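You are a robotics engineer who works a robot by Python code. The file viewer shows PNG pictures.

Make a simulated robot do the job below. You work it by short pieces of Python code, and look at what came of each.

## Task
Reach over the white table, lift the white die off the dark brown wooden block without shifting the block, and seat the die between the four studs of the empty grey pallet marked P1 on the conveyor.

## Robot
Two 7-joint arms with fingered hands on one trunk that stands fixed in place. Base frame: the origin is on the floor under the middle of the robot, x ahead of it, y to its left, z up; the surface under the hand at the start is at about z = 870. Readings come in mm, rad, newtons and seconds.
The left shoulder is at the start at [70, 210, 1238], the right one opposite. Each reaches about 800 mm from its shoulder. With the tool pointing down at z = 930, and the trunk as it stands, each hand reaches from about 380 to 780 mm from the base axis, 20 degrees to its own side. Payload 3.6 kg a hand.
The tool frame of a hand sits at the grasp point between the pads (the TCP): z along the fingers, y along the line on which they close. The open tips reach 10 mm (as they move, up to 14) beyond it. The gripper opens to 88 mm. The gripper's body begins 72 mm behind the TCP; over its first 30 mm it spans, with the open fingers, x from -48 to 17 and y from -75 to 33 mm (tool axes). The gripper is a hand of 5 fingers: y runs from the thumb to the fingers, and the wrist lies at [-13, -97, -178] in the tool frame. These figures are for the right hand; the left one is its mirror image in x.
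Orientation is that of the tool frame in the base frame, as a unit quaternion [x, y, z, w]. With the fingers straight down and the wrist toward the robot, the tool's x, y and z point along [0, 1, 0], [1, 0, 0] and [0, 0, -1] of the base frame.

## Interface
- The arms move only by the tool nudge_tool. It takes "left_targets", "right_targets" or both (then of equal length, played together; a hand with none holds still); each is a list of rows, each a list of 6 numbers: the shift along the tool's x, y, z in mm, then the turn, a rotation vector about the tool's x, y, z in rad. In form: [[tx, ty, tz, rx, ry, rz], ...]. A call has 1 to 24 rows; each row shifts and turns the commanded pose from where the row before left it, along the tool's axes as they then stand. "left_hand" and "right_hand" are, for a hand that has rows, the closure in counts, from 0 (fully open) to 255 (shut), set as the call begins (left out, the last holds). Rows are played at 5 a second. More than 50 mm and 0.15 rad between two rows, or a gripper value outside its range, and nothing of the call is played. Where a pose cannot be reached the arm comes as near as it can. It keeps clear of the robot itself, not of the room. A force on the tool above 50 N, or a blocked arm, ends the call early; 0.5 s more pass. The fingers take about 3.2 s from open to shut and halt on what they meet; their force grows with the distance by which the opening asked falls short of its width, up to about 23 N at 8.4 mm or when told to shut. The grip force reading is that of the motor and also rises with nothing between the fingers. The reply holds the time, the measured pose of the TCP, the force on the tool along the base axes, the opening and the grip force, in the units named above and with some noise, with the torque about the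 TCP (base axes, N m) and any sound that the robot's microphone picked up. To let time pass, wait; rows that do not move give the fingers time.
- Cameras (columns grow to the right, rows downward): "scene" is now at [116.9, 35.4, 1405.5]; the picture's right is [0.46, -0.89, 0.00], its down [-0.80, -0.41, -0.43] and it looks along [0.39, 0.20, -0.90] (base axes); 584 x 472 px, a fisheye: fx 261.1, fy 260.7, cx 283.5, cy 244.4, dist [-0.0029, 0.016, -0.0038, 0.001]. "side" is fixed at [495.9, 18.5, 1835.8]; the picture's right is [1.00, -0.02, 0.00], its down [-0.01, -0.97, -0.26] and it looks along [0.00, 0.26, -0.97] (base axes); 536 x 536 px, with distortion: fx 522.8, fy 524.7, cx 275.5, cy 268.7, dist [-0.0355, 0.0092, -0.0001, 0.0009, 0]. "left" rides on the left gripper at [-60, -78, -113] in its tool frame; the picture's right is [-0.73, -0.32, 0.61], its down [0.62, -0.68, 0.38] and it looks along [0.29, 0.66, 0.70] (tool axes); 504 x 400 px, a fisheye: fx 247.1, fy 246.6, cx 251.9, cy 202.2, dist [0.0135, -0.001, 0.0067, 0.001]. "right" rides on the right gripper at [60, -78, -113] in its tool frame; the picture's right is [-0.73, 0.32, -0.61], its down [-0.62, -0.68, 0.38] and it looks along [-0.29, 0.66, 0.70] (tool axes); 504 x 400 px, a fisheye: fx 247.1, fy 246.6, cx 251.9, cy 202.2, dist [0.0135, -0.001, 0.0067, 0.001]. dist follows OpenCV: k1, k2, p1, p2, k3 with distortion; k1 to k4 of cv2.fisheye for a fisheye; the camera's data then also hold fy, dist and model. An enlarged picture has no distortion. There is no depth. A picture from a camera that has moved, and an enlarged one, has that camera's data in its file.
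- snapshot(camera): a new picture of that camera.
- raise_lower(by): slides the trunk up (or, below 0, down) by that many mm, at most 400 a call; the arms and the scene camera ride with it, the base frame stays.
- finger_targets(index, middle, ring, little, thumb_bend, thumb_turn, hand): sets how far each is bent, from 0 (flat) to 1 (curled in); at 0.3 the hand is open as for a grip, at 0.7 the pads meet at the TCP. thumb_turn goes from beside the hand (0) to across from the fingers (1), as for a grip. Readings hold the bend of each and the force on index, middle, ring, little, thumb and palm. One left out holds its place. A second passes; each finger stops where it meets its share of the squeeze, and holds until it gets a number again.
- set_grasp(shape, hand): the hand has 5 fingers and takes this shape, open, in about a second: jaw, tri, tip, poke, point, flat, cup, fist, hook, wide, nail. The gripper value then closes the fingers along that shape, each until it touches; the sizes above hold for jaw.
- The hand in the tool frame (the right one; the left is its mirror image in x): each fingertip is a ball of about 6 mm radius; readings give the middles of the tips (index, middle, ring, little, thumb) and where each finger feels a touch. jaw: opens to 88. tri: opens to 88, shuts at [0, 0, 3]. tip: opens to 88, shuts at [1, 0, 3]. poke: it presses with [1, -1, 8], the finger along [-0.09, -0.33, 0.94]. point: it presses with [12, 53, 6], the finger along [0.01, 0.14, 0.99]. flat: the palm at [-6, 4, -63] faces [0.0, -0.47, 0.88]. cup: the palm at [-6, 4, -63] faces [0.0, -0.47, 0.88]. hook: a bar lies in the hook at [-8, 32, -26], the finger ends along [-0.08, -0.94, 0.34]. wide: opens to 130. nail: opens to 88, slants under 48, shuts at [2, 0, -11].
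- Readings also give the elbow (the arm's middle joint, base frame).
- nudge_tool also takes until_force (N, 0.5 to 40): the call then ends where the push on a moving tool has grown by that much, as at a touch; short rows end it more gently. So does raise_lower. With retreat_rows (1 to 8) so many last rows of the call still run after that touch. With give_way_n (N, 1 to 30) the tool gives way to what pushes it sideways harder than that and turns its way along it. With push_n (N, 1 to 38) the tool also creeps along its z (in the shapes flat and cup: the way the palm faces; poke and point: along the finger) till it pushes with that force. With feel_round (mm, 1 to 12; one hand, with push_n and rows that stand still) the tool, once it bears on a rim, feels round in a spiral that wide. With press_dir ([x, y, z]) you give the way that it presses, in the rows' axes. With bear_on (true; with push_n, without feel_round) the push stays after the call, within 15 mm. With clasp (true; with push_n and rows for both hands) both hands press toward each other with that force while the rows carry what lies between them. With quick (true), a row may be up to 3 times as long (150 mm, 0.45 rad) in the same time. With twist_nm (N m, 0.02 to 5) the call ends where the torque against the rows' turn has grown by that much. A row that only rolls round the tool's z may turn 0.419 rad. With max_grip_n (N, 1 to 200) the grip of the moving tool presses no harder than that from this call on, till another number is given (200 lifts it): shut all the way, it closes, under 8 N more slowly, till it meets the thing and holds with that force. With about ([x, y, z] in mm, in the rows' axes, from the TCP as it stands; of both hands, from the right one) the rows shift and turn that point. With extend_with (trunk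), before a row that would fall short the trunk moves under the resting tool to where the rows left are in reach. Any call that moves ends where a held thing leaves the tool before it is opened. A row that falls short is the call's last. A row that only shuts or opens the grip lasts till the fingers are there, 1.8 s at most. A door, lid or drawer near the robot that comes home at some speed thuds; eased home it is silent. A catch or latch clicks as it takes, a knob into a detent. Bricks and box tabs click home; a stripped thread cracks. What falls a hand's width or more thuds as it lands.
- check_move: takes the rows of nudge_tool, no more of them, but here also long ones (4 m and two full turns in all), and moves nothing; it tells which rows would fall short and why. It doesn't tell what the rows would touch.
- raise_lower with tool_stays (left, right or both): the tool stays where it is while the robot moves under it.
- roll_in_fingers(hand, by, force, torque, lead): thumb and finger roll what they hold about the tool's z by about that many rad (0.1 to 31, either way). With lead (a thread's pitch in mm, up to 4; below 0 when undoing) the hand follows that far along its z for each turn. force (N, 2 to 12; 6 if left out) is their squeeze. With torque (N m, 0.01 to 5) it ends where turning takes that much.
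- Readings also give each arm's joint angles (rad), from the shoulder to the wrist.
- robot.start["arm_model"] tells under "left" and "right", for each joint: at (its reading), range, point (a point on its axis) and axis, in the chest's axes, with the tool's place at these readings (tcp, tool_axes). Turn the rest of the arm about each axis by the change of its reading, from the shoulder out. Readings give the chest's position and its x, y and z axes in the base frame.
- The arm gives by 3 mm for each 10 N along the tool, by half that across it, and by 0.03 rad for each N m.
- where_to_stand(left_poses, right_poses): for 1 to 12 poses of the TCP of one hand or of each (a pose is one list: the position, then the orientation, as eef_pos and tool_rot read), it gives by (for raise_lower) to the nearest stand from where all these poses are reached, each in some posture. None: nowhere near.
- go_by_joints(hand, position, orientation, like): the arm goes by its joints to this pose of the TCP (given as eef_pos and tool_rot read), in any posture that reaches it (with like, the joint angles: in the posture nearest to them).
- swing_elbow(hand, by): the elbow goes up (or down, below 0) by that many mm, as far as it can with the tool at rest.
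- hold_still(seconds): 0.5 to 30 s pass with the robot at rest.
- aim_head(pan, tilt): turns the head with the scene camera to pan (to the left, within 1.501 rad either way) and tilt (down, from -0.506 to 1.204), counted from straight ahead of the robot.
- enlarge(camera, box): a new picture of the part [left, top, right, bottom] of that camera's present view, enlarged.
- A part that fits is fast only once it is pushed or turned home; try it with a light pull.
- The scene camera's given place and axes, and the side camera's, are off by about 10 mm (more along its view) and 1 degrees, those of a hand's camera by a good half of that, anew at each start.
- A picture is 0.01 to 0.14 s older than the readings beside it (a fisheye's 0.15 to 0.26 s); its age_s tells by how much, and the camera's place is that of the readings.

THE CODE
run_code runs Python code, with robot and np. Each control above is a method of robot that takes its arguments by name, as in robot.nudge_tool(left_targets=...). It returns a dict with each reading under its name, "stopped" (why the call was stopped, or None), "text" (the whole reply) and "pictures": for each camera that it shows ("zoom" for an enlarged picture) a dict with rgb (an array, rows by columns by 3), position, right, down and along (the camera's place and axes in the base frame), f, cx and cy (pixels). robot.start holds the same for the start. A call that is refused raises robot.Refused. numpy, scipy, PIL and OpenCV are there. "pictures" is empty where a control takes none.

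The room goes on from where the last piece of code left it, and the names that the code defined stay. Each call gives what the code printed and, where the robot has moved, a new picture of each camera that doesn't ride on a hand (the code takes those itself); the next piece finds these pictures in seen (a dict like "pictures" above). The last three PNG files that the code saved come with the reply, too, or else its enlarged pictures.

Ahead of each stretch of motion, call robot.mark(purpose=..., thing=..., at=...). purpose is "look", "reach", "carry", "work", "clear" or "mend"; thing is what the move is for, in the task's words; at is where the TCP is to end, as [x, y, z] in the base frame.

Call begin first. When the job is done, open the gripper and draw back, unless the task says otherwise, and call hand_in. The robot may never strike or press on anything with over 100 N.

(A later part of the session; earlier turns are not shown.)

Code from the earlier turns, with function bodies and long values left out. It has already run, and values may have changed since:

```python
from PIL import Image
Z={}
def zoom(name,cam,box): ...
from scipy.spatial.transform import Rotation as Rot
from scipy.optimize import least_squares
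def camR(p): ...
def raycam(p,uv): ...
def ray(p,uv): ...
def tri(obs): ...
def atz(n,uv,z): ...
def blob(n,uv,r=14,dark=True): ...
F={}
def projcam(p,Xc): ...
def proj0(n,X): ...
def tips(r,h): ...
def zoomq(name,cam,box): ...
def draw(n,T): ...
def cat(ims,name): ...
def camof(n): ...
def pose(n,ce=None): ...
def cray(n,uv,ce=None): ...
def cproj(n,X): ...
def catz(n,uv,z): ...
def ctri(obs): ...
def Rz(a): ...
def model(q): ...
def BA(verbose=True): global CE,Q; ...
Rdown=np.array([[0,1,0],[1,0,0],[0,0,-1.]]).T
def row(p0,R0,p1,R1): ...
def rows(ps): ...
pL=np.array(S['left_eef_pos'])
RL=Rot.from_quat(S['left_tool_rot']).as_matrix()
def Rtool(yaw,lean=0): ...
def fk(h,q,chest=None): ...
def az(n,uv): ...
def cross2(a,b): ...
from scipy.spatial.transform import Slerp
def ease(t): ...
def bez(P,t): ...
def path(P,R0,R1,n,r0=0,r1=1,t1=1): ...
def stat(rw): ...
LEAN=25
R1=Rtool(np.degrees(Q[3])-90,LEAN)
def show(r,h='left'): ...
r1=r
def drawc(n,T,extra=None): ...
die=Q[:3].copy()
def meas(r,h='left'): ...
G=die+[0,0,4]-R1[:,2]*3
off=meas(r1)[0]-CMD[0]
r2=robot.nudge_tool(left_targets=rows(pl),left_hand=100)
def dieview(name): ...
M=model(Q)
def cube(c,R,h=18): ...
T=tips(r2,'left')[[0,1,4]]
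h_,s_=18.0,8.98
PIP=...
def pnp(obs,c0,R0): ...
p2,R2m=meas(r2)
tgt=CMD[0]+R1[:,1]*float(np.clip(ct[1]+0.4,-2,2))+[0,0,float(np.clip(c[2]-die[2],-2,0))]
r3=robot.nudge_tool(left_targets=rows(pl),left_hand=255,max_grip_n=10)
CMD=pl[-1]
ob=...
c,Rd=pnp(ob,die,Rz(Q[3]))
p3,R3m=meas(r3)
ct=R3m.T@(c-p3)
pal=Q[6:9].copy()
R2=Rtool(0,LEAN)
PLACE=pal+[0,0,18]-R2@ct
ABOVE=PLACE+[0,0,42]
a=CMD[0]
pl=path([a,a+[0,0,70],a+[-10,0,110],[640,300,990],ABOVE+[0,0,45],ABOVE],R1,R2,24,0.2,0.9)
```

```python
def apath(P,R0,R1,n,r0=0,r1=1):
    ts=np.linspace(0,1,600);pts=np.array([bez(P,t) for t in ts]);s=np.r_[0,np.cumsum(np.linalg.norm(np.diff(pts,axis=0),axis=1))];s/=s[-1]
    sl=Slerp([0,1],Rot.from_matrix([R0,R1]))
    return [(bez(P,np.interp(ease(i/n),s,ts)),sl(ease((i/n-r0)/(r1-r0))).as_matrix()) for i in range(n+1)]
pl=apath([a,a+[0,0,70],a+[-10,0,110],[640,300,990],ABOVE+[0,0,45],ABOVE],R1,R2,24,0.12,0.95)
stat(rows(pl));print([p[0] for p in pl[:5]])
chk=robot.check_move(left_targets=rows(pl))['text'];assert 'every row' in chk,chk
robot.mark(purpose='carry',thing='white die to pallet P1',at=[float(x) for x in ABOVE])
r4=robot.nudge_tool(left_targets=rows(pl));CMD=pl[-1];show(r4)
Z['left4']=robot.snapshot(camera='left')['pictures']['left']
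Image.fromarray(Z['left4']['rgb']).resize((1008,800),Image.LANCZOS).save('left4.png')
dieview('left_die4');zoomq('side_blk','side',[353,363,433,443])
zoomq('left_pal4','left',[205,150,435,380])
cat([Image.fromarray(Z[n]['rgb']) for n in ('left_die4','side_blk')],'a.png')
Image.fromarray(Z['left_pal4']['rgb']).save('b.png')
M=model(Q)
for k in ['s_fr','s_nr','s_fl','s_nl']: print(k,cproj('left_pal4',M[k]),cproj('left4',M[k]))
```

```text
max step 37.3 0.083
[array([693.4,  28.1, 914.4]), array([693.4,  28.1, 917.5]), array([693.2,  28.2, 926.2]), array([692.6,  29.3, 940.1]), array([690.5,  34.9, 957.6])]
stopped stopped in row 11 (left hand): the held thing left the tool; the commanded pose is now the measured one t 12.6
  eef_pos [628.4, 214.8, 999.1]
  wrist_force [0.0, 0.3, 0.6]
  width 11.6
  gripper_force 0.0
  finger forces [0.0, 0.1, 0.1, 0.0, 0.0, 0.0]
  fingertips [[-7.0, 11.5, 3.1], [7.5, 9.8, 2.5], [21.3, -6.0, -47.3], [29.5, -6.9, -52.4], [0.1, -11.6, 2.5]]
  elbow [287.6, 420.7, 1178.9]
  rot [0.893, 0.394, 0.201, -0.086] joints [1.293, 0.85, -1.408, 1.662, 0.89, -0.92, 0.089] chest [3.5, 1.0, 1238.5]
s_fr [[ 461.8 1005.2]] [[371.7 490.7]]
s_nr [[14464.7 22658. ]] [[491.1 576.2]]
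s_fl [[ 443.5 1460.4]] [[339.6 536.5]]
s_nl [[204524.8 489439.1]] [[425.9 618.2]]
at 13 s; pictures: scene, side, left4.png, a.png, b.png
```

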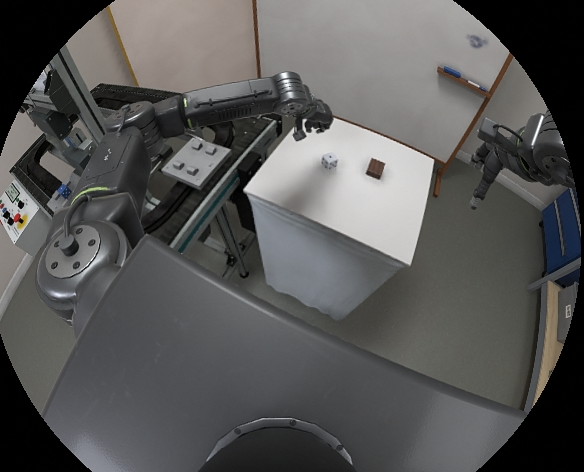

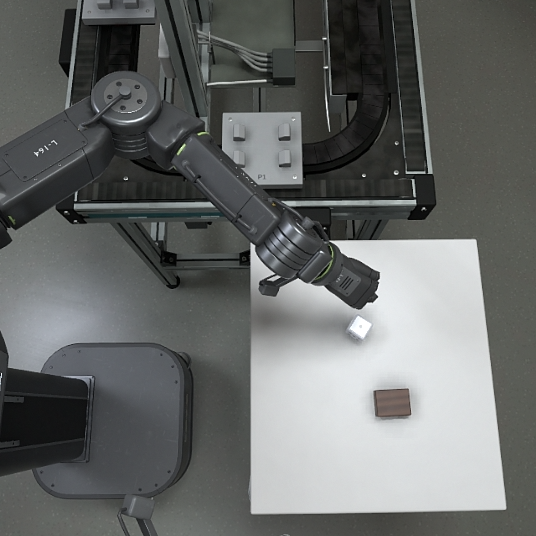

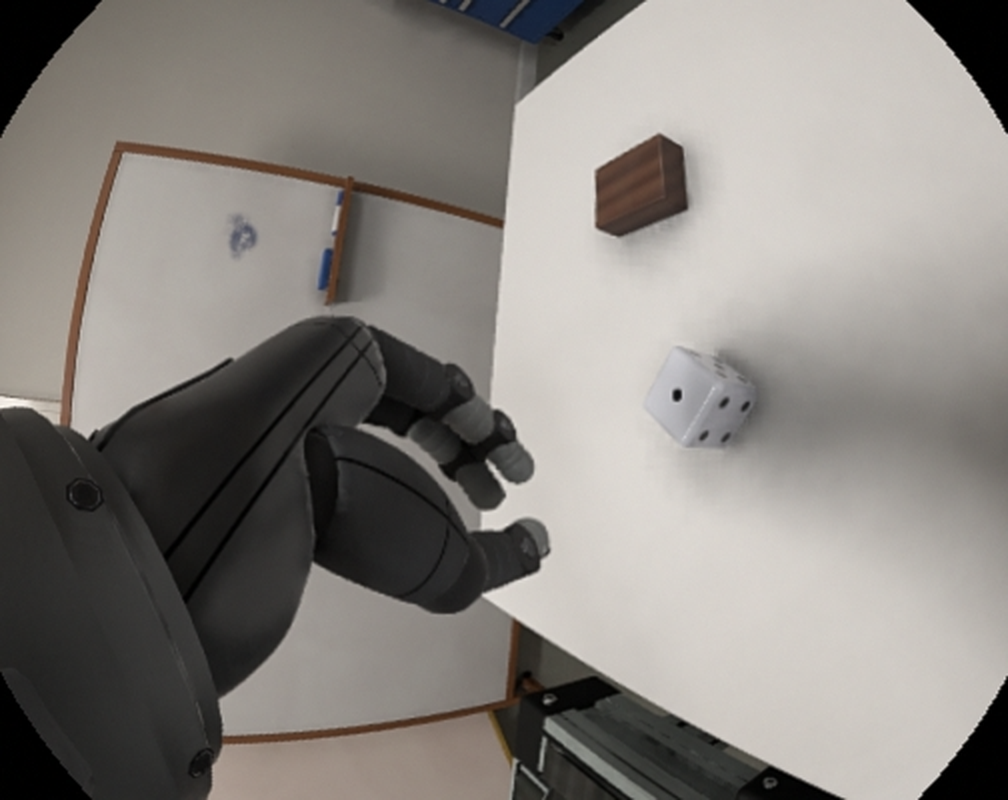

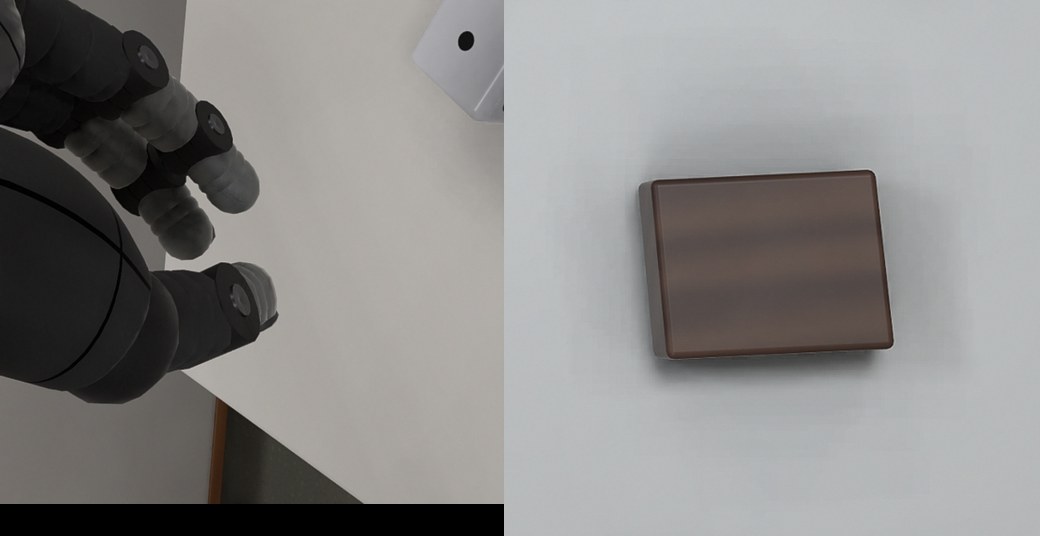

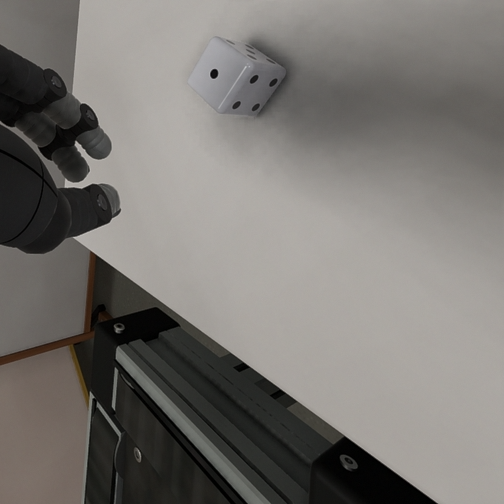

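```python
print(r4['text'])
zoomq('side_die5','side',[320,288,400,368]);zoomq('scene_die5','scene',[300,132,360,192]);zoomq('left_die5','left',[305,155,395,245])
cat([Image.fromarray(Z[n]['rgb']) for n in ('left_die5','side_die5','scene_die5')],'a.png')
Image.fromarray(Z['left_die5']['rgb']).save('b.png')
```

```text
time: 12.6
left_eef_pos: [628.4, 214.8, 999.1]
left_tool_rot: [0.893, 0.394, 0.201, -0.086]
left_wrist_force: [0.0, 0.3, 0.6]
left_torque: [0.0, 0.01, 0.0]
left_width: 11.6
left_gripper_force: 0.0
left_shape: tri
left_bend: [0.65, 0.67, 0.95, 0.97, 0.65, 1.0]
left_finger forces: [0.0, 0.1, 0.1, 0.0, 0.0, 0.0]
left_fingertips: [[-7.0, 11.5, 3.1], [7.5, 9.8, 2.5], [21.3, -6.0, -47.3], [29.5, -6.9, -52.4], [0.1, -11.6, 2.5]]
left_joint angles: [1.293, 0.85, -1.408, 1.662, 0.89, -0.92, 0.089]
left_elbow: [287.6, 420.7, 1178.9]
right_eef_pos: [454.1, -129.6, 1183.1]
right_tool_rot: [0.708, 0.707, -0.001, 0.001]
right_wrist_force: [0.1, 0.0, -0.2]
right_torque: [0.02, 0.02, -0.02]
right_width: 87.7
right_gripper_force: 0.0
right_shape: jaw
right_bend: [0.3, 0.3, 0.3, 0.3, 0.3, 0.97]
right_finger forces: [0.1, 0.1, 0.0, 0.0, 0.1, 0.0]
right_fingertips: [[5.1, 49.2, 2.5], [-9.1, 50.2, 2.4], [-23.3, 50.0, 0.3], [-36.2, 48.5, -16.0], [0.1, -49.9, 1.0]]
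right_joint angles: [2.452, 0.764, -2.098, 2.224, -1.656, 1.182, -1.712]
right_elbow: [235.9, -406.5, 1413.9]
left joints allow a turn about the tool's z of: [1.571, -0.873]
trunk travel left (down, up): [-774.0, 166.0]
chest position: [3.5, 1.0, 1238.5]
chest axes: [[1.0, -0.0001, -0.0024], [0.0001, 1.0, -0.0008], [0.0024, 0.0008, 1.0]]
head pan, tilt: [0.478, 1.121]
heard: thud
stopped in row 11 (left hand): the held thing left the tool; the commanded pose is now the measured one
at 13 s; pictures: a.png, b.png
```

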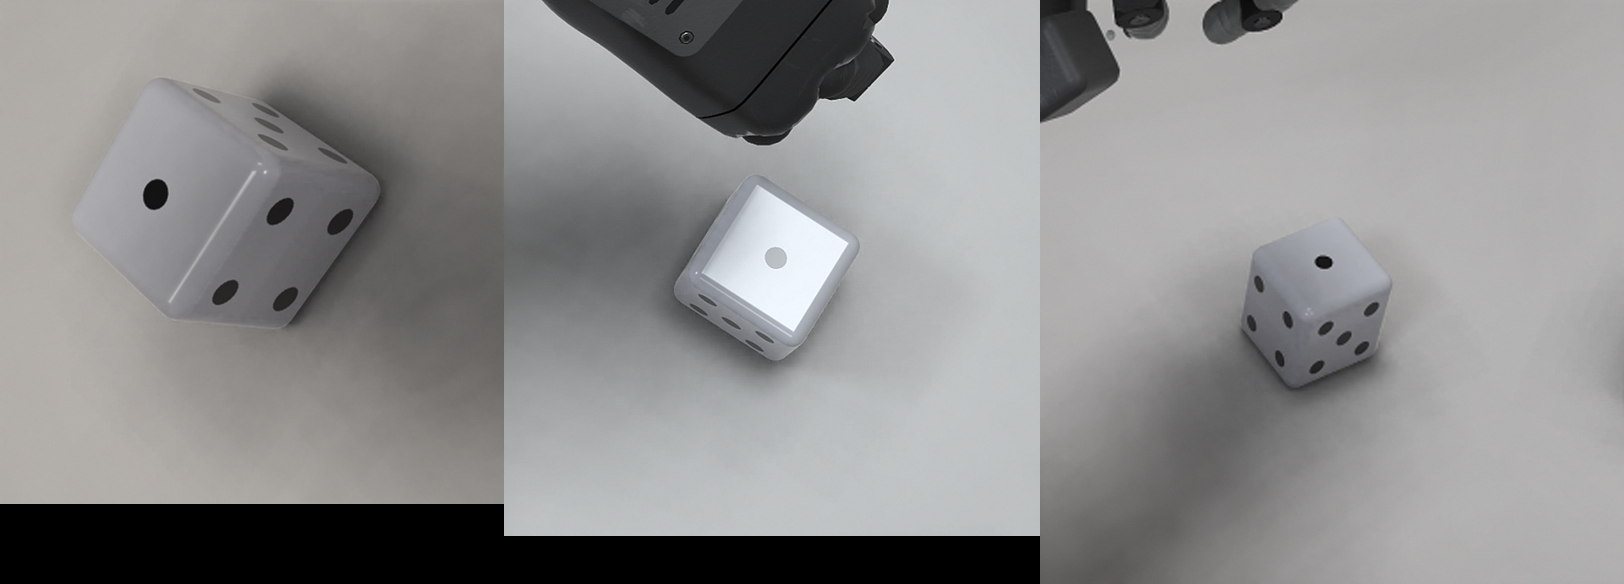

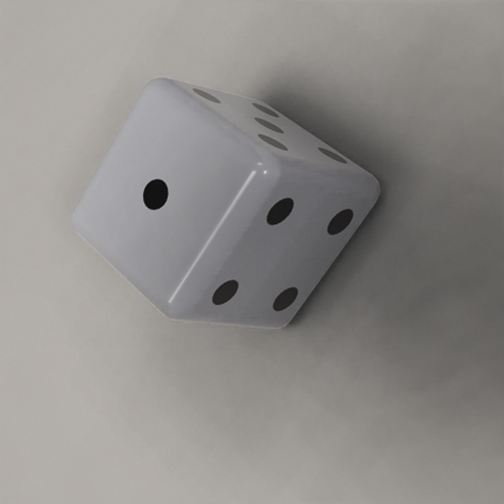

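```python
PIP.update(p5_c=(0,-h_,0),p5_tl=(-s_,-h_,s_),p5_tr=(s_,-h_,s_),p5_bl=(-s_,-h_,-s_),p5_br=(s_,-h_,-s_))
obL=[('left_die5',k,blob('left_die5',uv,24)) for k,uv in dict(pip1=(155,194),p4_tl=(225,292),p4_tr=(280,211),p4_bl=(285,299),p4_br=(340,221)).items()]+[('left_die5',k,uv) for k,uv in dict(p5_c=(268,124.5),p5_tl=(272.5,142),p5_tr=(206,95),p5_bl=(332,154.5),p5_br=(264.5,108)).items()]
print(obL)
c5,Rd5=pnp(obL,[645,165,890],Rz(-0.55))
print(ctri([('left_die5',obL[0][2]),('side_die5',(271.5,257.5)),('scene_die5',(283.5,261.5))]))
print(ctri([('side_die5',(271.5,257.5)),('scene_die5',(283.5,261.5))]))
yaw5=Rot.from_matrix(Rd5).as_euler('xyz',degrees=True)[2]
p4,R4=meas(r4)
for lean in (0,10,15):
    Ra=Rtool(yaw5,lean);Rb=Rtool(0,lean)
    ps=[(p4,R4),(c5+[0,0,60],Ra),(c5+[0,0,3],Ra),(c5+[0,0,80],Ra),(pal+[0,0,65],Rb),(pal+[0,0,20],Rb),(pal+[-20,-20,150],Rb)]
    print(lean,np.linalg.norm(c5+Ra@[13,-97,-178]-[70,211,1237]),robot.check_move(left_targets=rows(ps))['text'])
```

```text
[('left_die5', 'pip1', (np.float64(155.2), np.float64(194.0))), ('left_die5', 'p4_tl', (np.float64(224.8), np.float64(292.0))), ('left_die5', 'p4_tr', (np.float64(279.8), np.float64(211.0))), ('left_die5', 'p4_bl', (np.float64(285.1), np.float64(298.7))), ('left_die5', 'p4_br', (np.float64(339.8), np.float64(221.5))), ('left_die5', 'p5_c', (268, 124.5)), ('left_die5', 'p5_tl', (272.5, 142)), ('left_die5', 'p5_tr', (206, 95)), ('left_die5', 'p5_bl', (332, 154.5)), ('left_die5', 'p5_br', (264.5, 108))]
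die [650.6 160.7 887.9] rpy [ -0.1  -0.7 -34.7] rms 0.26
(array([649.2, 161.3, 907.6]), [0.3, 0.2, 0.0])
(array([649.3, 161.5, 907.5]), [0.1, 0.1])
0 536.5159678841466 every row is in reach
left fingertips at the last pose, as now bent (base frame): [[463.0, 495.0, 1040.0], [461.0, 510.0, 1040.0], [449.0, 524.0, 1090.0], [448.0, 533.0, 1095.0], [447.0, 503.0, 1040.0]]
10 519.7812898739195 every row is in reach
left fingertips at the last pose, as now bent (base frame): [[463.0, 496.0, 1039.0], [461.0, 510.0, 1042.0], [449.0, 515.0, 1093.0], [448.0, 523.0, 1100.0], [447.0, 503.0, 1040.0]]
15 512.6764257967675 every row is in reach
left fingertips at the last pose, as now bent (base frame): [[463.0, 496.0, 1038.0], [461.0, 510.0, 1042.0], [449.0, 511.0, 1094.0], [448.0, 518.0, 1101.0], [447.0, 504.0, 1040.0]]
at 13 s; pictures: scene, side
```

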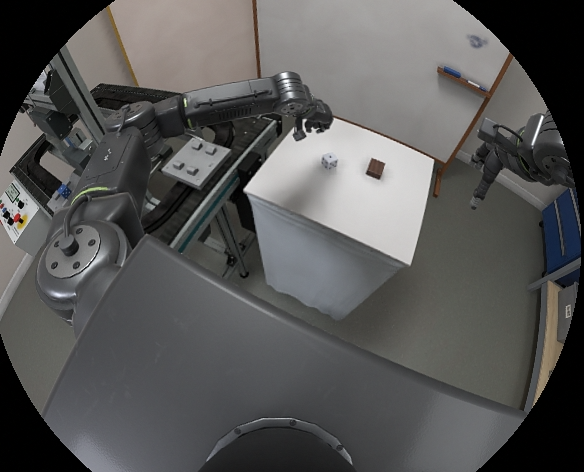

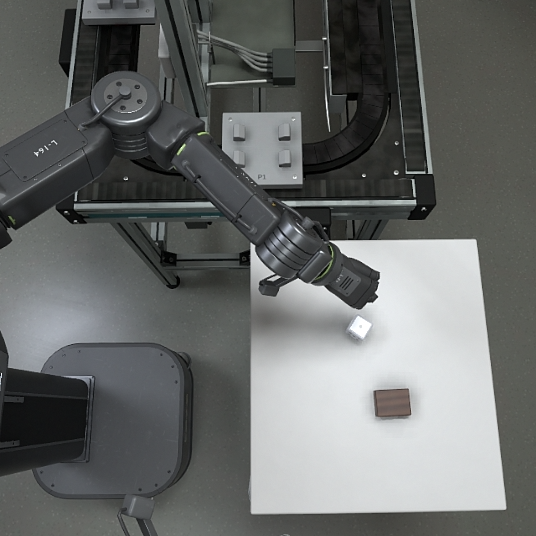

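```python
die5=np.array([650.1,161.0,888.6]);Ra=Rtool(yaw5,0)
G5=die5+[0,0,2]
pl=apath([p4,[646,170,990],G5+[0,0,85],G5+[0,0,50],G5],R4,Ra,17,0,0.65);stat(rows(pl))
print([p[0].round().tolist() for p in pl])
robot.mark(purpose='mend',thing='white die, dropped on the table',at=[float(x) for x in G5])
r5=robot.nudge_tool(left_targets=rows(pl),left_hand=85,max_grip_n=200);CMD=pl[-1];show(r5)
dieview('left_die6');zoomq('scene_lh6','scene',[295,125,365,195])
T=tips(r5,'left')[[0,1,4]]
print('tips in die frame',(T-die5)@Rz(np.radians(yaw5)))
cb=cube(die5,Rz(np.radians(yaw5)))
cat([drawc('left_die6',T,cb),drawc('scene_lh6',T,cb)],'a.png')
```

```text
max step 12.4 0.062
[[628.0, 215.0, 999.0], [629.0, 214.0, 999.0], [630.0, 210.0, 998.0], [633.0, 204.0, 997.0], [635.0, 197.0, 994.0], [639.0, 189.0, 991.0], [642.0, 180.0, 986.0], [645.0, 172.0, 977.0], [648.0, 167.0, 967.0], [649.0, 164.0, 955.0], [650.0, 162.0, 943.0], [650.0, 161.0, 931.0], [650.0, 161.0, 920.0], [650.0, 161.0, 910.0], [650.0, 161.0, 902.0], [650.0, 161.0, 896.0], [650.0, 161.0, 892.0], [650.0, 161.0, 891.0]]
stopped None t 16.9
  eef_pos [650.0, 161.0, 888.8]
  wrist_force [-0.4, -0.1, 0.1]
  width 60.2
  gripper_force 0.0
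  finger forces [0.0, 0.0, 0.1, 0.0, 0.0, 0.0]
  fingertips [[-8.2, 35.7, 3.2], [6.7, 35.3, 2.9], [21.3, -6.0, -47.3], [29.5, -6.9, -52.4], [0.0, -35.7, 3.0]]
  elbow [318.9, 356.4, 1127.4]
  rot [0.886, 0.464, 0.0, 0.0] joints [1.134, 0.585, -1.356, 1.162, 1.285, -0.749, -0.058] chest [3.6, 0.1, 1237.7]
tips in die frame [[ 35.6  -8.3  -3. ]
 [ 35.2   6.6  -2.7]
 [-35.8  -0.   -2.8]]
at 17 s; pictures: scene, side, a.png
```

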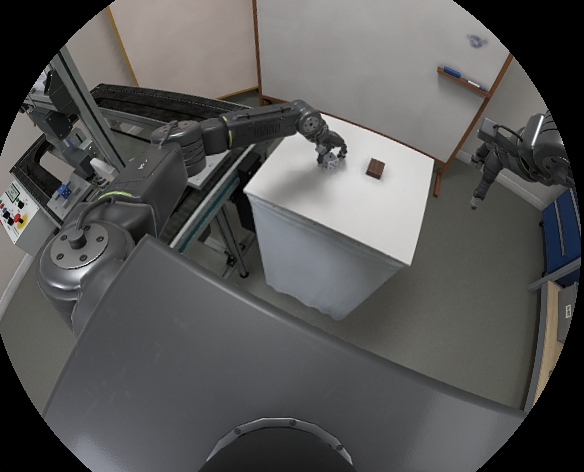

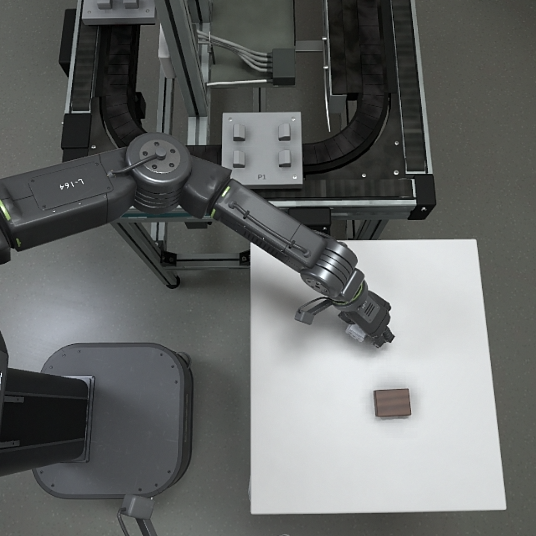

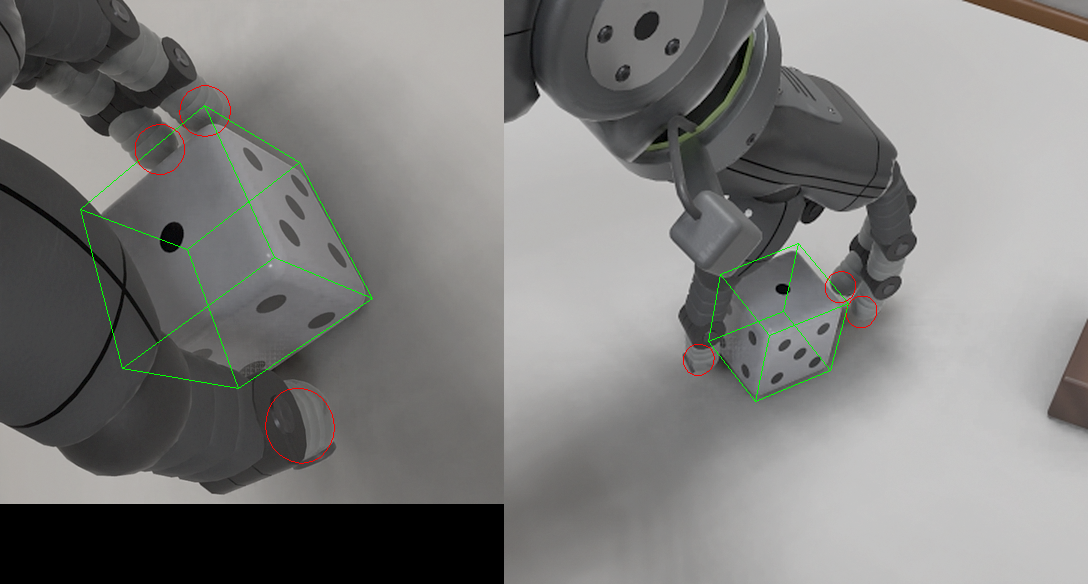

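```python
robot.mark(purpose='mend',thing='white die, grip it again',at=[float(x) for x in G5])
r6=robot.nudge_tool(left_targets=[[0,0,0,0,0,0]]*6,left_hand=255,max_grip_n=200)
print('\n'.join(l for l in r6['text'].split('\n') if not l.startswith('right')))
def inhand(name,r,c0,R0,keys=('pip1','p4_tr','p4_br','p5_tl','p5_tr','p5_bl')):
    dieview(name)
    ob=[(name,k,blob(name,cproj(name,c0+R0@PIP[k])[0],24)) for k in keys]
    print([(k,float(u[0]),float(u[1])) for _,k,u in ob])
    c,Rd=pnp(ob,c0,R0)
    # tool frame from the camera's own data
    o=Z[name]['position'];Rc=camR(Z[name]);Rt=Rc@CT.T;pt=o-Rt@CP
    ct=Rt.T@(c-pt);Rdt=Rt.T@Rd
    print('in tool',ct,Rot.from_matrix(Rdown@Rdt).as_euler('xyz',degrees=True))
    return c,Rd,ct,Rdt
CT=RL.T@camR(Z['left0']);CP=RL.T@(Z['left0']['position']-pL);print(CP)
c6,Rd6,ct6,Rdt6=inhand('left_die7',r6,die5,Rz(np.radians(yaw5)))
zoomq('scene_lh7','scene',[305,135,355,185])
cat([drawc(n,[]) for n in ('left_die7','scene_lh7')],'a.png')
```

```text
time: 19.6
left_eef_pos: [649.9, 161.1, 888.6]
left_tool_rot: [0.886, 0.464, -0.001, 0.001]
left_wrist_force: [0.1, -0.4, -0.5]
left_mean force: [0.07, -0.27, 0.01]
left_torque: [-0.02, 0.0, -0.01]
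left_width: 25.0
left_gripper_force: 23.0
left_shape: tri
left_bend: [0.58, 0.59, 1.0, 1.0, 0.55, 1.0]
left_finger forces: [10.9, 10.9, 0.0, 0.0, 21.7, 0.0]
left_fingertips: [[-8.1, 17.7, 3.3], [5.7, 18.9, 2.5], [20.9, -4.5, -54.3], [30.2, -5.6, -58.3], [0.1, -24.9, 2.8]]
left_touch: [[-7.9, 15.5, 3.3], [6.0, 15.0, 3.3], -, -, [-0.3, -20.9, 3.1]]
left_joint angles: [1.134, 0.585, -1.356, 1.162, 1.286, -0.749, -0.058]
left_elbow: [318.9, 356.4, 1127.4]
left joints allow a turn about the tool's z of: [0.698, -1.92]
trunk travel left (down, up): [-774.0, 166.0]
chest position: [3.7, 0.2, 1237.7]
chest axes: [[1.0, 0.0, -0.003], [0.0, 1.0, 0.0], [0.003, 0.0, 1.0]]
head pan, tilt: [0.478, 1.121]
[ -60.7  -76.7 -111.8]
[('pip1', 173.2, 233.8), ('p4_tr', 261.8, 284.1), ('p4_br', 313.8, 301.3), ('p5_tl', 275.2, 224.9), ('p5_tr', 243.0, 152.2), ('p5_bl', 339.7, 247.6)]
die [655.2 160.1 878.9] rpy [ -7.6   4.  -34.5] rms 3.82
in tool [ 2.4  4.6 12. ] [-7.5  4.   0.1]
at 20 s; pictures: scene, side, a.png
```

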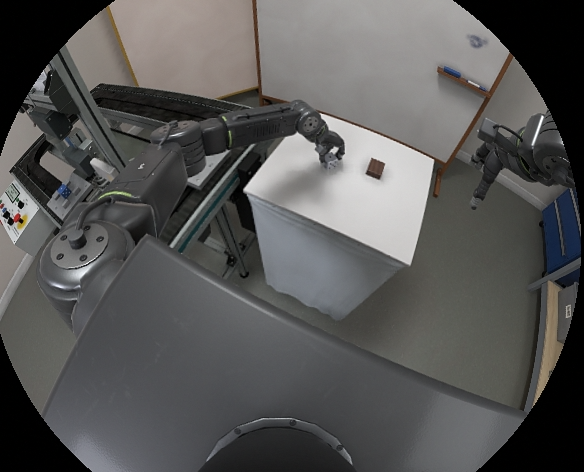

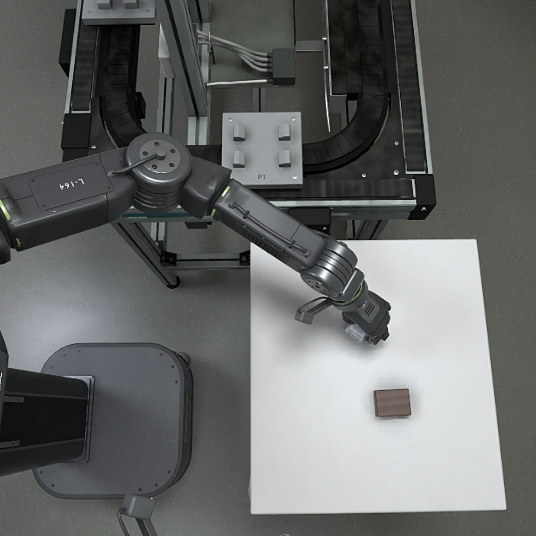

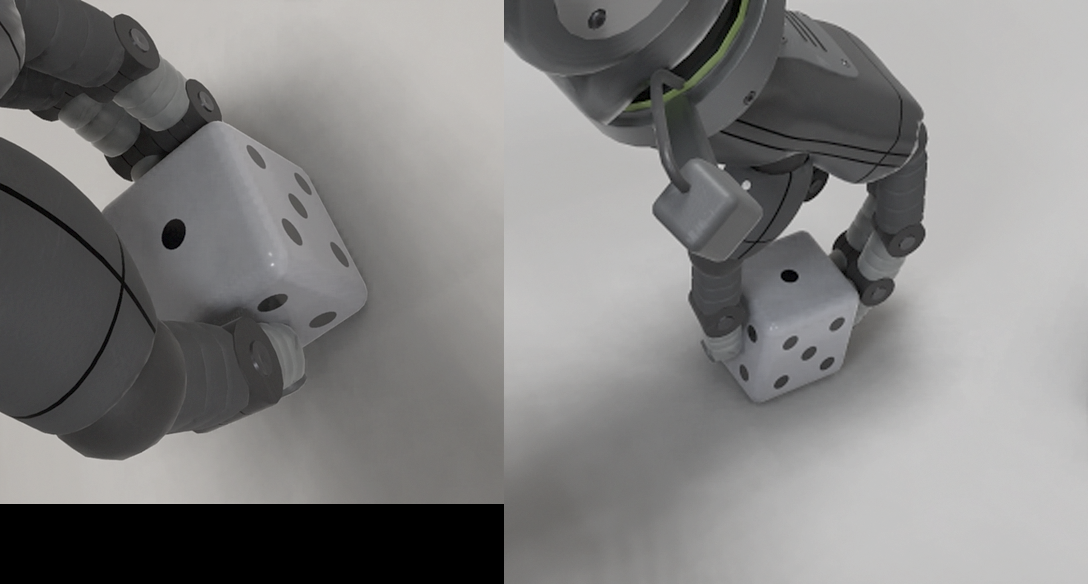

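```python
SEED=dict(pip1=(173,234),p4_tr=(273,302),p4_br=(323,319),p5_tl=(292,232),p5_tr=(256,156),p5_bl=(339,254),p5_c=(298,205))
def inhand(name,r,new=True):
    if new: dieview(name)
    ob=[(name,k,blob(name,uv,20)) for k,uv in SEED.items()]
    print([(k,float(u[0]),float(u[1])) for _,k,u in ob])
    pt,Rt=meas(r)
    c,Rd=pnp(ob,pt,Rt@Rdown.T)
    ct=Rt.T@(c-pt);Rdt=Rt.T@Rd
    print('in tool',ct,Rot.from_matrix(Rdown@Rdt).as_euler('xyz',degrees=True))
    return c,Rd,ct,Rdt
inhand('left_die7',r6,False)
def txt(r): print('\n'.join(l for l in r['text'].split('\n') if not l.startswith(('right','trunk','chest','head','left_joint','left joints','left_shape','left_bend'))))
pl=[CMD]+[(CMD[0]+[0,0,z],Ra) for z in (3,11,20,25)]
robot.mark(purpose='carry',thing='white die to pallet P1',at=[float(x) for x in pl[-1][0]])
r7=robot.nudge_tool(left_targets=rows(pl));CMD=pl[-1];txt(r7)
c7,Rd7,ct7,Rdt7=inhand('left_die8',r7)
cat([drawc(n,[]) for n in ('left_die7','left_die8')],'a.png')
```

```text
[('pip1', 173.2, 233.9), ('p4_tr', 271.7, 302.6), ('p4_br', 322.3, 319.3), ('p5_tl', 291.7, 231.5), ('p5_tr', 255.8, 156.6), ('p5_bl', 339.0, 254.1), ('p5_c', 297.6, 205.5)]
die [648.  160.9 888.4] rpy [  0.1  -0.3 -35.4] rms 0.16
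in tool [-1.2 -1.4  0.2] [ 0.2 -0.3 -0.7]
time: 20.8
left_eef_pos: [650.3, 160.1, 914.0]
left_tool_rot: [0.886, 0.464, 0.0, 0.0]
left_wrist_force: [0.0, -0.1, -0.3]
left_torque: [0.02, -0.04, 0.02]
left_width: 24.6
left_gripper_force: 23.1
left_finger forces: [10.7, 11.0, 0.0, 0.1, 21.6, 0.0]
left_fingertips: [[-8.1, 17.7, 3.3], [5.7, 18.9, 2.5], [21.0, -4.4, -54.0], [31.5, -6.1, -59.6], [0.1, -24.9, 2.8]]
left_touch: [[-8.4, 15.0, 2.2], [6.4, 15.1, 3.6], -, -, [0.3, -21.1, 3.2]]
left_elbow: [319.7, 362.3, 1136.8]
[('pip1', 174.1, 233.2), ('p4_tr', 272.3, 302.5), ('p4_br', 322.4, 319.7), ('p5_tl', 292.7, 231.5), ('p5_tr', 257.0, 156.7), ('p5_bl', 339.5, 254.9), ('p5_c', 298.2, 205.7)]
die [649.8 162.4 913.6] rpy [  0.6  -0.2 -35.5] rms 0.17
in tool [ 1.6 -1.7  0.4] [ 0.6 -0.2 -0.7]
at 21 s; pictures: scene, side, a.png
```

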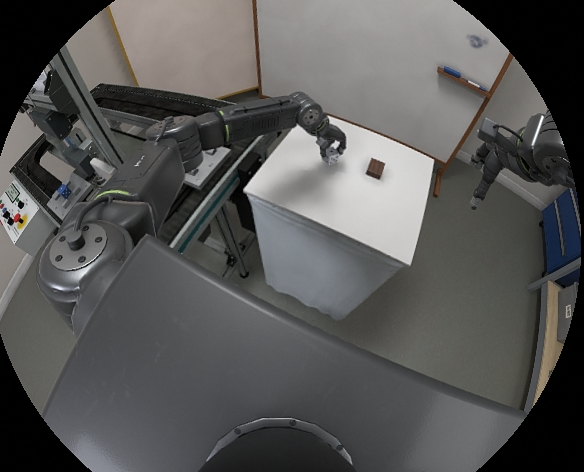

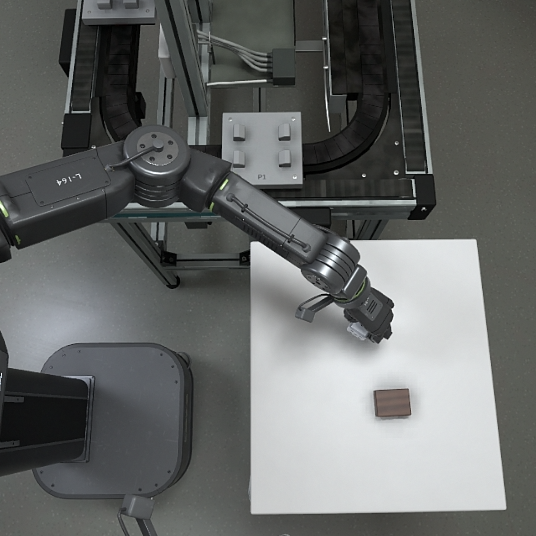

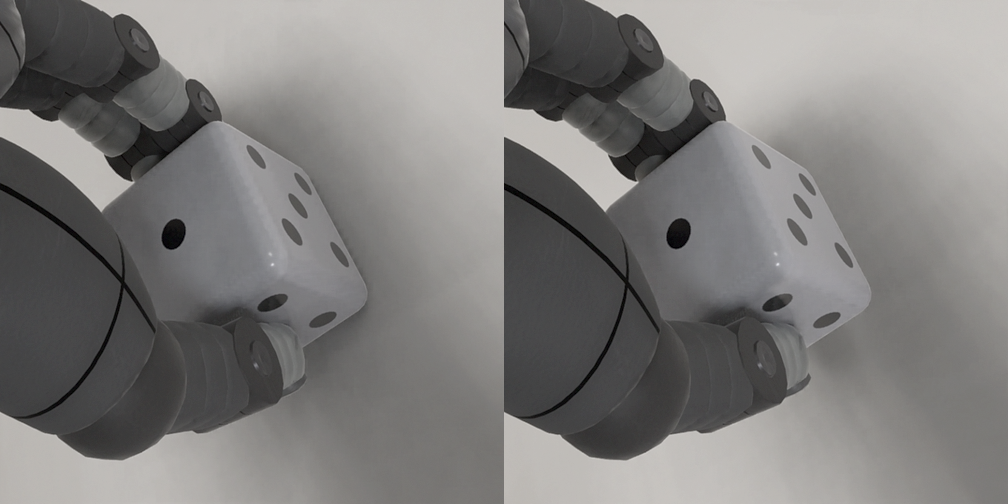

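```python
ct=np.array([-0.5,-2.2,0.3])
Rb=Rtool(0.5,0)
PLACE=pal+[0,0,18]-Rb@ct;ABOVE=PLACE+[0,0,36]
a=CMD[0]
pl=apath([a,a+[-5,15,50],[570,340,975],ABOVE+[5,-10,25],ABOVE],Ra,Rb,22,0.0,0.9);stat(rows(pl))
chk=robot.check_move(left_targets=rows(pl))['text'];assert 'every row' in chk,chk
robot.mark(purpose='carry',thing='white die to pallet P1',at=[float(x) for x in ABOVE])
r8=robot.nudge_tool(left_targets=rows(pl));CMD=pl[-1];txt(r8);print(ABOVE)
zoomq('left_pal9','left',[205,130,435,360]);zoomq('side_pal9','side',[212,100,312,200]);zoomq('scene_pal9','scene',[155,115,240,200])
cat([drawc(n,[]) for n in ('left_pal9','side_pal9','scene_pal9')],'a.png')
drawc('left_pal9',[]).save('b.png')
M=model(Q)
for k in ['s_fr','s_nr','s_fl','s_nl']: print(k,cproj('left_pal9',M[k]))
if not r8['stopped']: c8,Rd8,ct8,Rdt8=inhand('left_die9',r8)
```

```text
max step 28.5 0.046
time: 26.6
left_eef_pos: [476.4, 523.8, 948.7]
left_tool_rot: [0.704, 0.71, -0.002, -0.001]
left_wrist_force: [0.7, 0.3, -1.4]
left_torque: [0.02, 0.02, 0.0]
left_width: 23.2
left_gripper_force: 22.6
left_finger forces: [10.9, 11.5, 0.0, 0.0, 22.3, 0.1]
left_fingertips: [[-6.7, 18.3, 3.8], [7.1, 19.3, 3.5], [21.6, -3.9, -55.4], [31.8, -4.3, -59.9], [0.1, -24.9, 2.8]]
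left_touch: [[-6.6, 15.9, 4.0], [6.8, 15.8, 2.5], -, -, [0.7, -20.1, 2.9]]
left_elbow: [104.0, 513.7, 1223.4]
[477.  524.4 947.9]
s_fr [[201.5  89.9]]
s_nr [[403.9 325.2]]
s_fl [[ 38.  221.1]]
s_nl [[109.6 469.7]]
[('pip1', 172.6, 232.7), ('p4_tr', 271.1, 301.1), ('p4_br', 320.6, 319.3), ('p5_tl', 290.9, 230.0), ('p5_tr', 255.0, 156.3), ('p5_bl', 337.4, 254.3), ('p5_c', 296.1, 205.0)]
die [475.  524.  946.3] rpy [1.1 0.3 0.3] rms 0.22
in tool [ 0.2 -1.4  2.4] [ 1.2  0.1 -0.2]
at 27 s; pictures: scene, side, a.png, b.png
```

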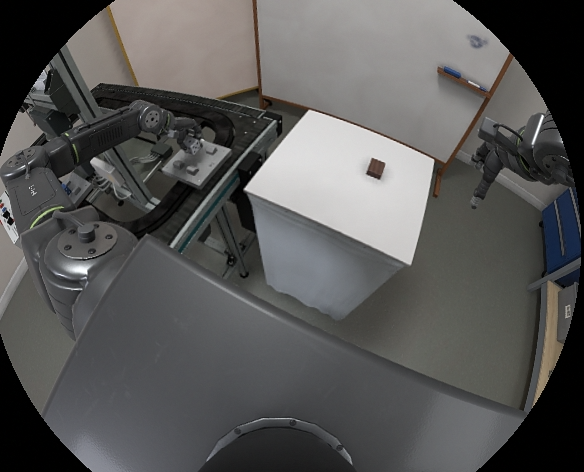

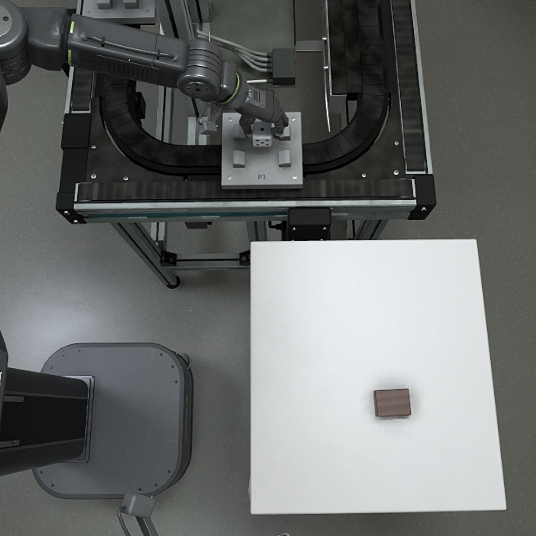

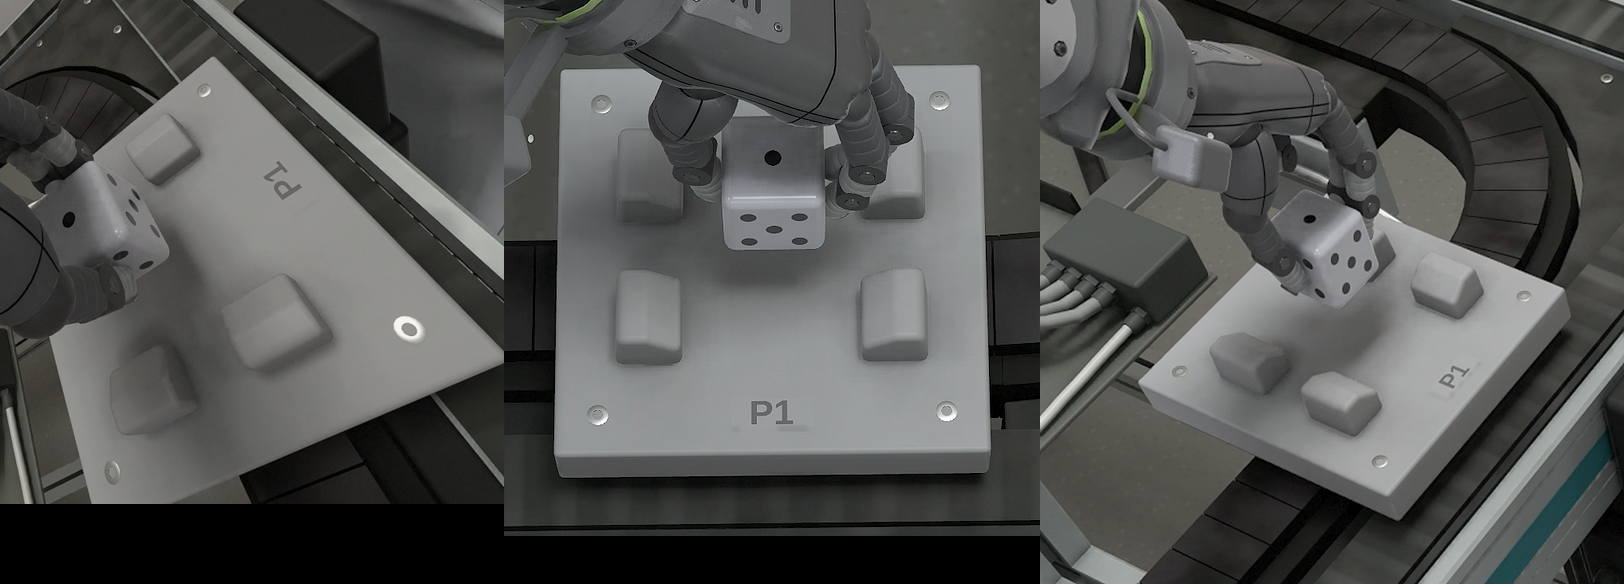

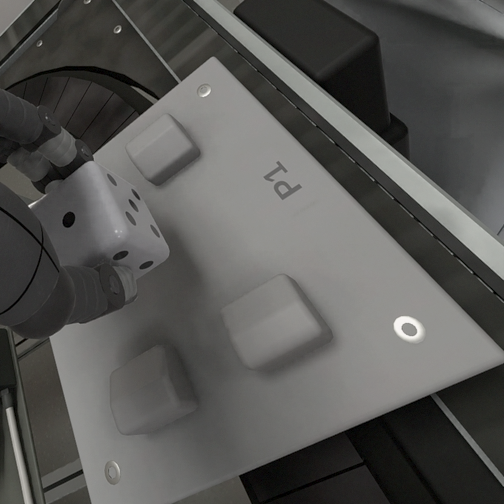

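```python
sx=64.0
obs={(sx,-sx):(205,91),(-sx,-sx):(409,329),(-sx,sx):(112.5,472)}
def res(x): return np.concatenate([cproj('left_pal9',x[:3]+Rz(x[3])@[k[0],k[1],0])[0]-uv for k,uv in obs.items()])
s=least_squares(res,np.r_[pal,0],x_scale=[1,1,1,.01]);palH=s.x[:3];print('pallet by hand cam',palH,np.degrees(s.x[3]),s.fun)
print('die - pallet (hand cam)',c8-palH, Z['left_pal9']['position'],Z['left_die9']['position'])
pip,e=ctri([('side_pal9',(268.5,157.5)),('scene_pal9',(270.5,219))])
a1=ctri([('side_pal9',(442.5,411)),('scene_pal9',(484,296))])[0];a2=ctri([('side_pal9',(97.5,104)),('scene_pal9',(139.5,371.5))])[0]
print('die - pallet (fixed cams)',pip-[0,0,18]-(a1+a2)/2,e,(a1+a2)/2)
print('stud base corners',[catz('left_pal9',uv,palH[2])-palH for uv in [(333,339),(259,376),(200,152),(160,186),(198,399)]])
```

```text
pallet by hand cam [473.5 523.2 892.9] -0.08831205661430466 [-0.1  0.3  0.2 -0.1 -0.2 -0.1]
die - pallet (hand cam) [ 1.5  0.8 53.4] [ 401.   463.2 1060.7] [ 401.   463.2 1060.7]
die - pallet (fixed cams) [ 2.  -0.8 53.1] [0.3, 0.3] [474.9 524.1 893.2]
stud base corners [array([-57.5, -42.4,   0. ]), array([-57.4, -12.3,   0. ]), array([ 35.4, -43.1,   0. ]), array([ 33.3, -16.1,   0. ]), array([-55.1,  14.3,   0. ])]
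at 27 s; pictures: none, as the robot has not moved
```

```python
dz=np.cumsum([3,5,5,5,5,4,3,2,1.5,1.2,1.2,1.2,1.2,1.2,1.2])
pl=[CMD]+[(CMD[0]+[-1.7*min(1,z/20),0,-z],Rb) for z in dz]
robot.mark(purpose='carry',thing='white die, seat it between the four studs of P1',at=[float(x) for x in CMD[0]+[-1.7,0,-35.3]])
r9=robot.nudge_tool(left_targets=rows(pl),until_force=3);txt(r9)
zoomq('left_pal10','left',[205,130,435,360]);zoomq('side_pal10','side',[212,100,312,200]);zoomq('scene_pal10','scene',[155,115,240,200])
cat([drawc(n,[]) for n in ('left_pal10','side_pal10','scene_pal10')],'a.png')
c9,Rd9,ct9,Rdt9=inhand('left_die10',r9)
```

```text
time: 29.8
left_eef_pos: [475.3, 524.1, 913.1]
left_tool_rot: [0.704, 0.71, -0.002, 0.0]
left_wrist_force: [-0.5, 0.3, 0.9]
left_torque: [-0.05, -0.03, 0.01]
left_width: 23.2
left_gripper_force: 22.7
left_finger forces: [12.0, 11.1, 0.0, 0.1, 23.1, 0.0]
left_fingertips: [[-8.8, 18.0, 3.3], [7.4, 17.8, 3.7], [21.6, -3.9, -55.4], [31.8, -4.3, -59.9], [-0.7, -24.4, 2.3]]
left_touch: [[-7.5, 15.4, 2.8], [6.7, 15.1, 2.8], -, -, [0.2, -20.6, 3.0]]
left_elbow: [110.6, 516.6, 1215.8]
stopped in row 14 (left hand): the force on the tool changed by as much as was asked; the commanded pose now lies on the row's line, as far along as the tool got
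[('pip1', 172.6, 233.5), ('p4_tr', 272.4, 300.8), ('p4_br', 322.8, 317.7), ('p5_tl', 291.2, 229.5), ('p5_tr', 254.1, 155.2), ('p5_bl', 338.5, 252.3), ('p5_c', 296.5, 204.1)]
die [473.3 523.7 911.9] rpy [ 0.1 -0.3  0.7] rms 0.1
in tool [-0.4 -2.   1.2] [ 0.3 -0.5  0.2]
at 30 s; pictures: scene, side, a.png
```

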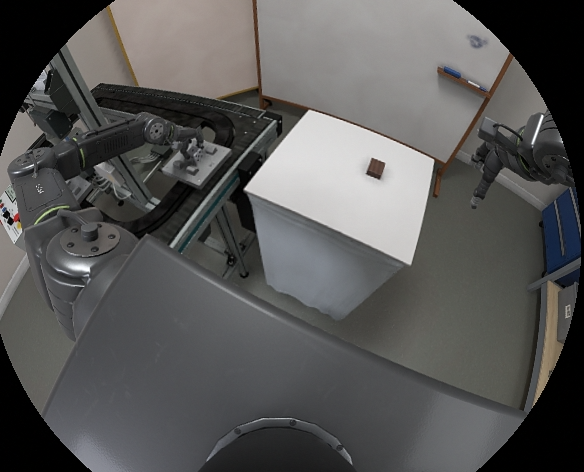

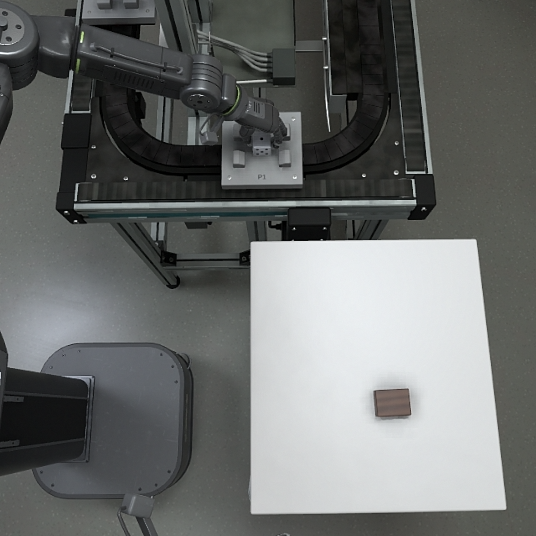

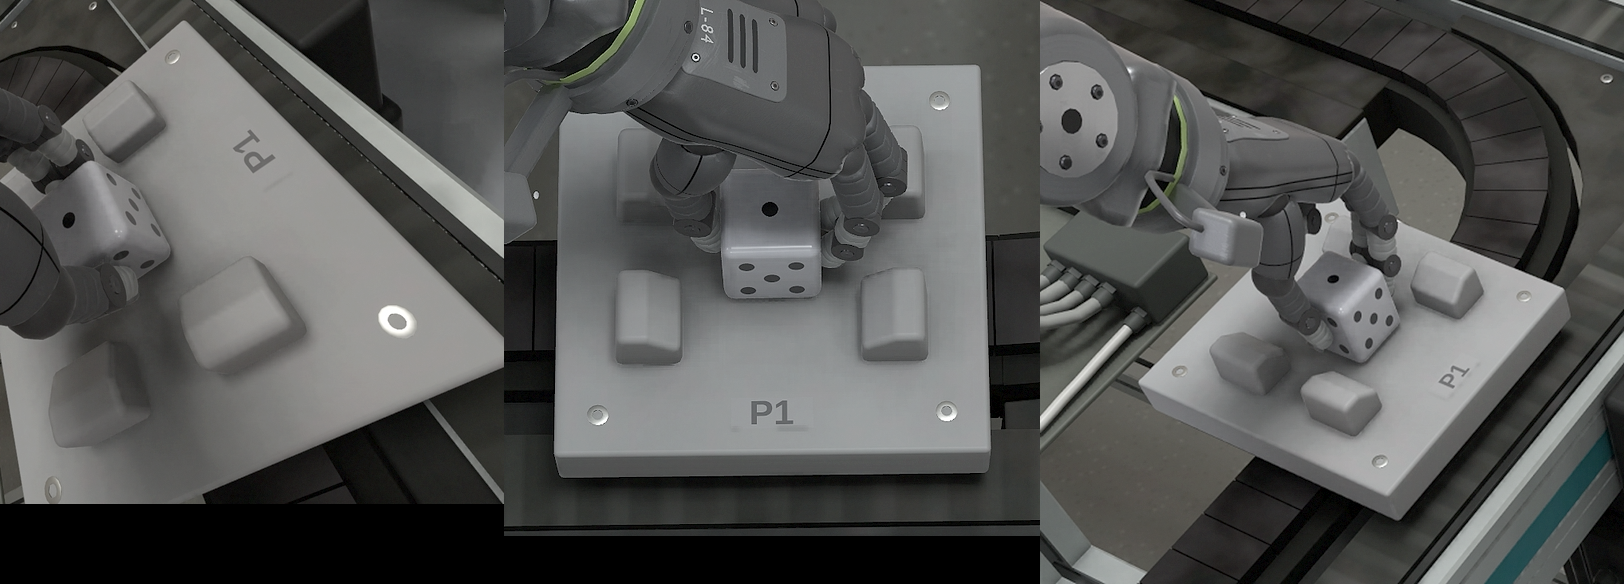

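```python
p9,_=meas(r9)
END=p9+[-25,-70,160]
pl=apath([p9,p9+[0,0,90],p9+[0,0,120],END],Rb,Rb,11);stat(rows(pl))
chk=robot.check_move(left_targets=rows(pl))['text'];assert 'every row' in chk,chk
robot.mark(purpose='clear',thing='white die on pallet P1',at=[float(x) for x in END])
r10=robot.nudge_tool(left_targets=[[0,0,0,0,0,0]],left_hand=114);txt(r10)
if r10['left_width']>44 and max(r10['left_finger forces'])<0.6:
    r11=robot.nudge_tool(left_targets=rows(pl));txt(r11)
    zoomq('side_pal11','side',[212,100,312,200]);zoomq('scene_pal11','scene',[155,115,240,200]);zoomq('side_blk11','side',[353,363,433,443])
    cat([Image.fromarray(Z[n]['rgb']) for n in ('side_pal11','scene_pal11')],'a.png')
    cat([Image.fromarray(Z[n]['rgb']) for n in ('side_die','side_blk11')],'b.png')
```

```text
max step 25.9 0.0
time: 31.4
left_eef_pos: [475.0, 523.6, 912.9]
left_tool_rot: [0.704, 0.71, -0.002, 0.0]
left_wrist_force: [0.5, -0.4, -0.2]
left_mean force: [0.17, -0.26, 0.26]
left_torque: [-0.01, 0.02, -0.01]
left_width: 47.7
left_gripper_force: 0.1
left_finger forces: [0.0, 0.1, 0.0, 0.0, 0.0, 0.1]
left_fingertips: [[-7.9, 30.3, 3.0], [6.7, 29.2, 4.1], [21.1, -5.0, -46.9], [30.8, -7.5, -54.3], [-0.2, -31.7, 1.7]]
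left_elbow: [108.5, 515.5, 1212.2]
time: 34.0
left_eef_pos: [450.8, 452.9, 1072.5]
left_tool_rot: [0.704, 0.71, 0.001, 0.0]
left_wrist_force: [0.6, 0.0, -0.1]
left_torque: [0.0, 0.03, -0.01]
left_width: 47.7
left_gripper_force: 0.1
left_finger forces: [0.0, 0.0, 0.1, 0.0, 0.0, 0.0]
left_fingertips: [[-7.9, 30.3, 3.0], [6.7, 29.2, 4.1], [21.6, -6.4, -46.2], [30.3, -6.9, -52.0], [-0.2, -31.7, 1.7]]
left_elbow: [63.2, 517.9, 1256.8]
at 34 s; pictures: scene, side, a.png, b.png
```

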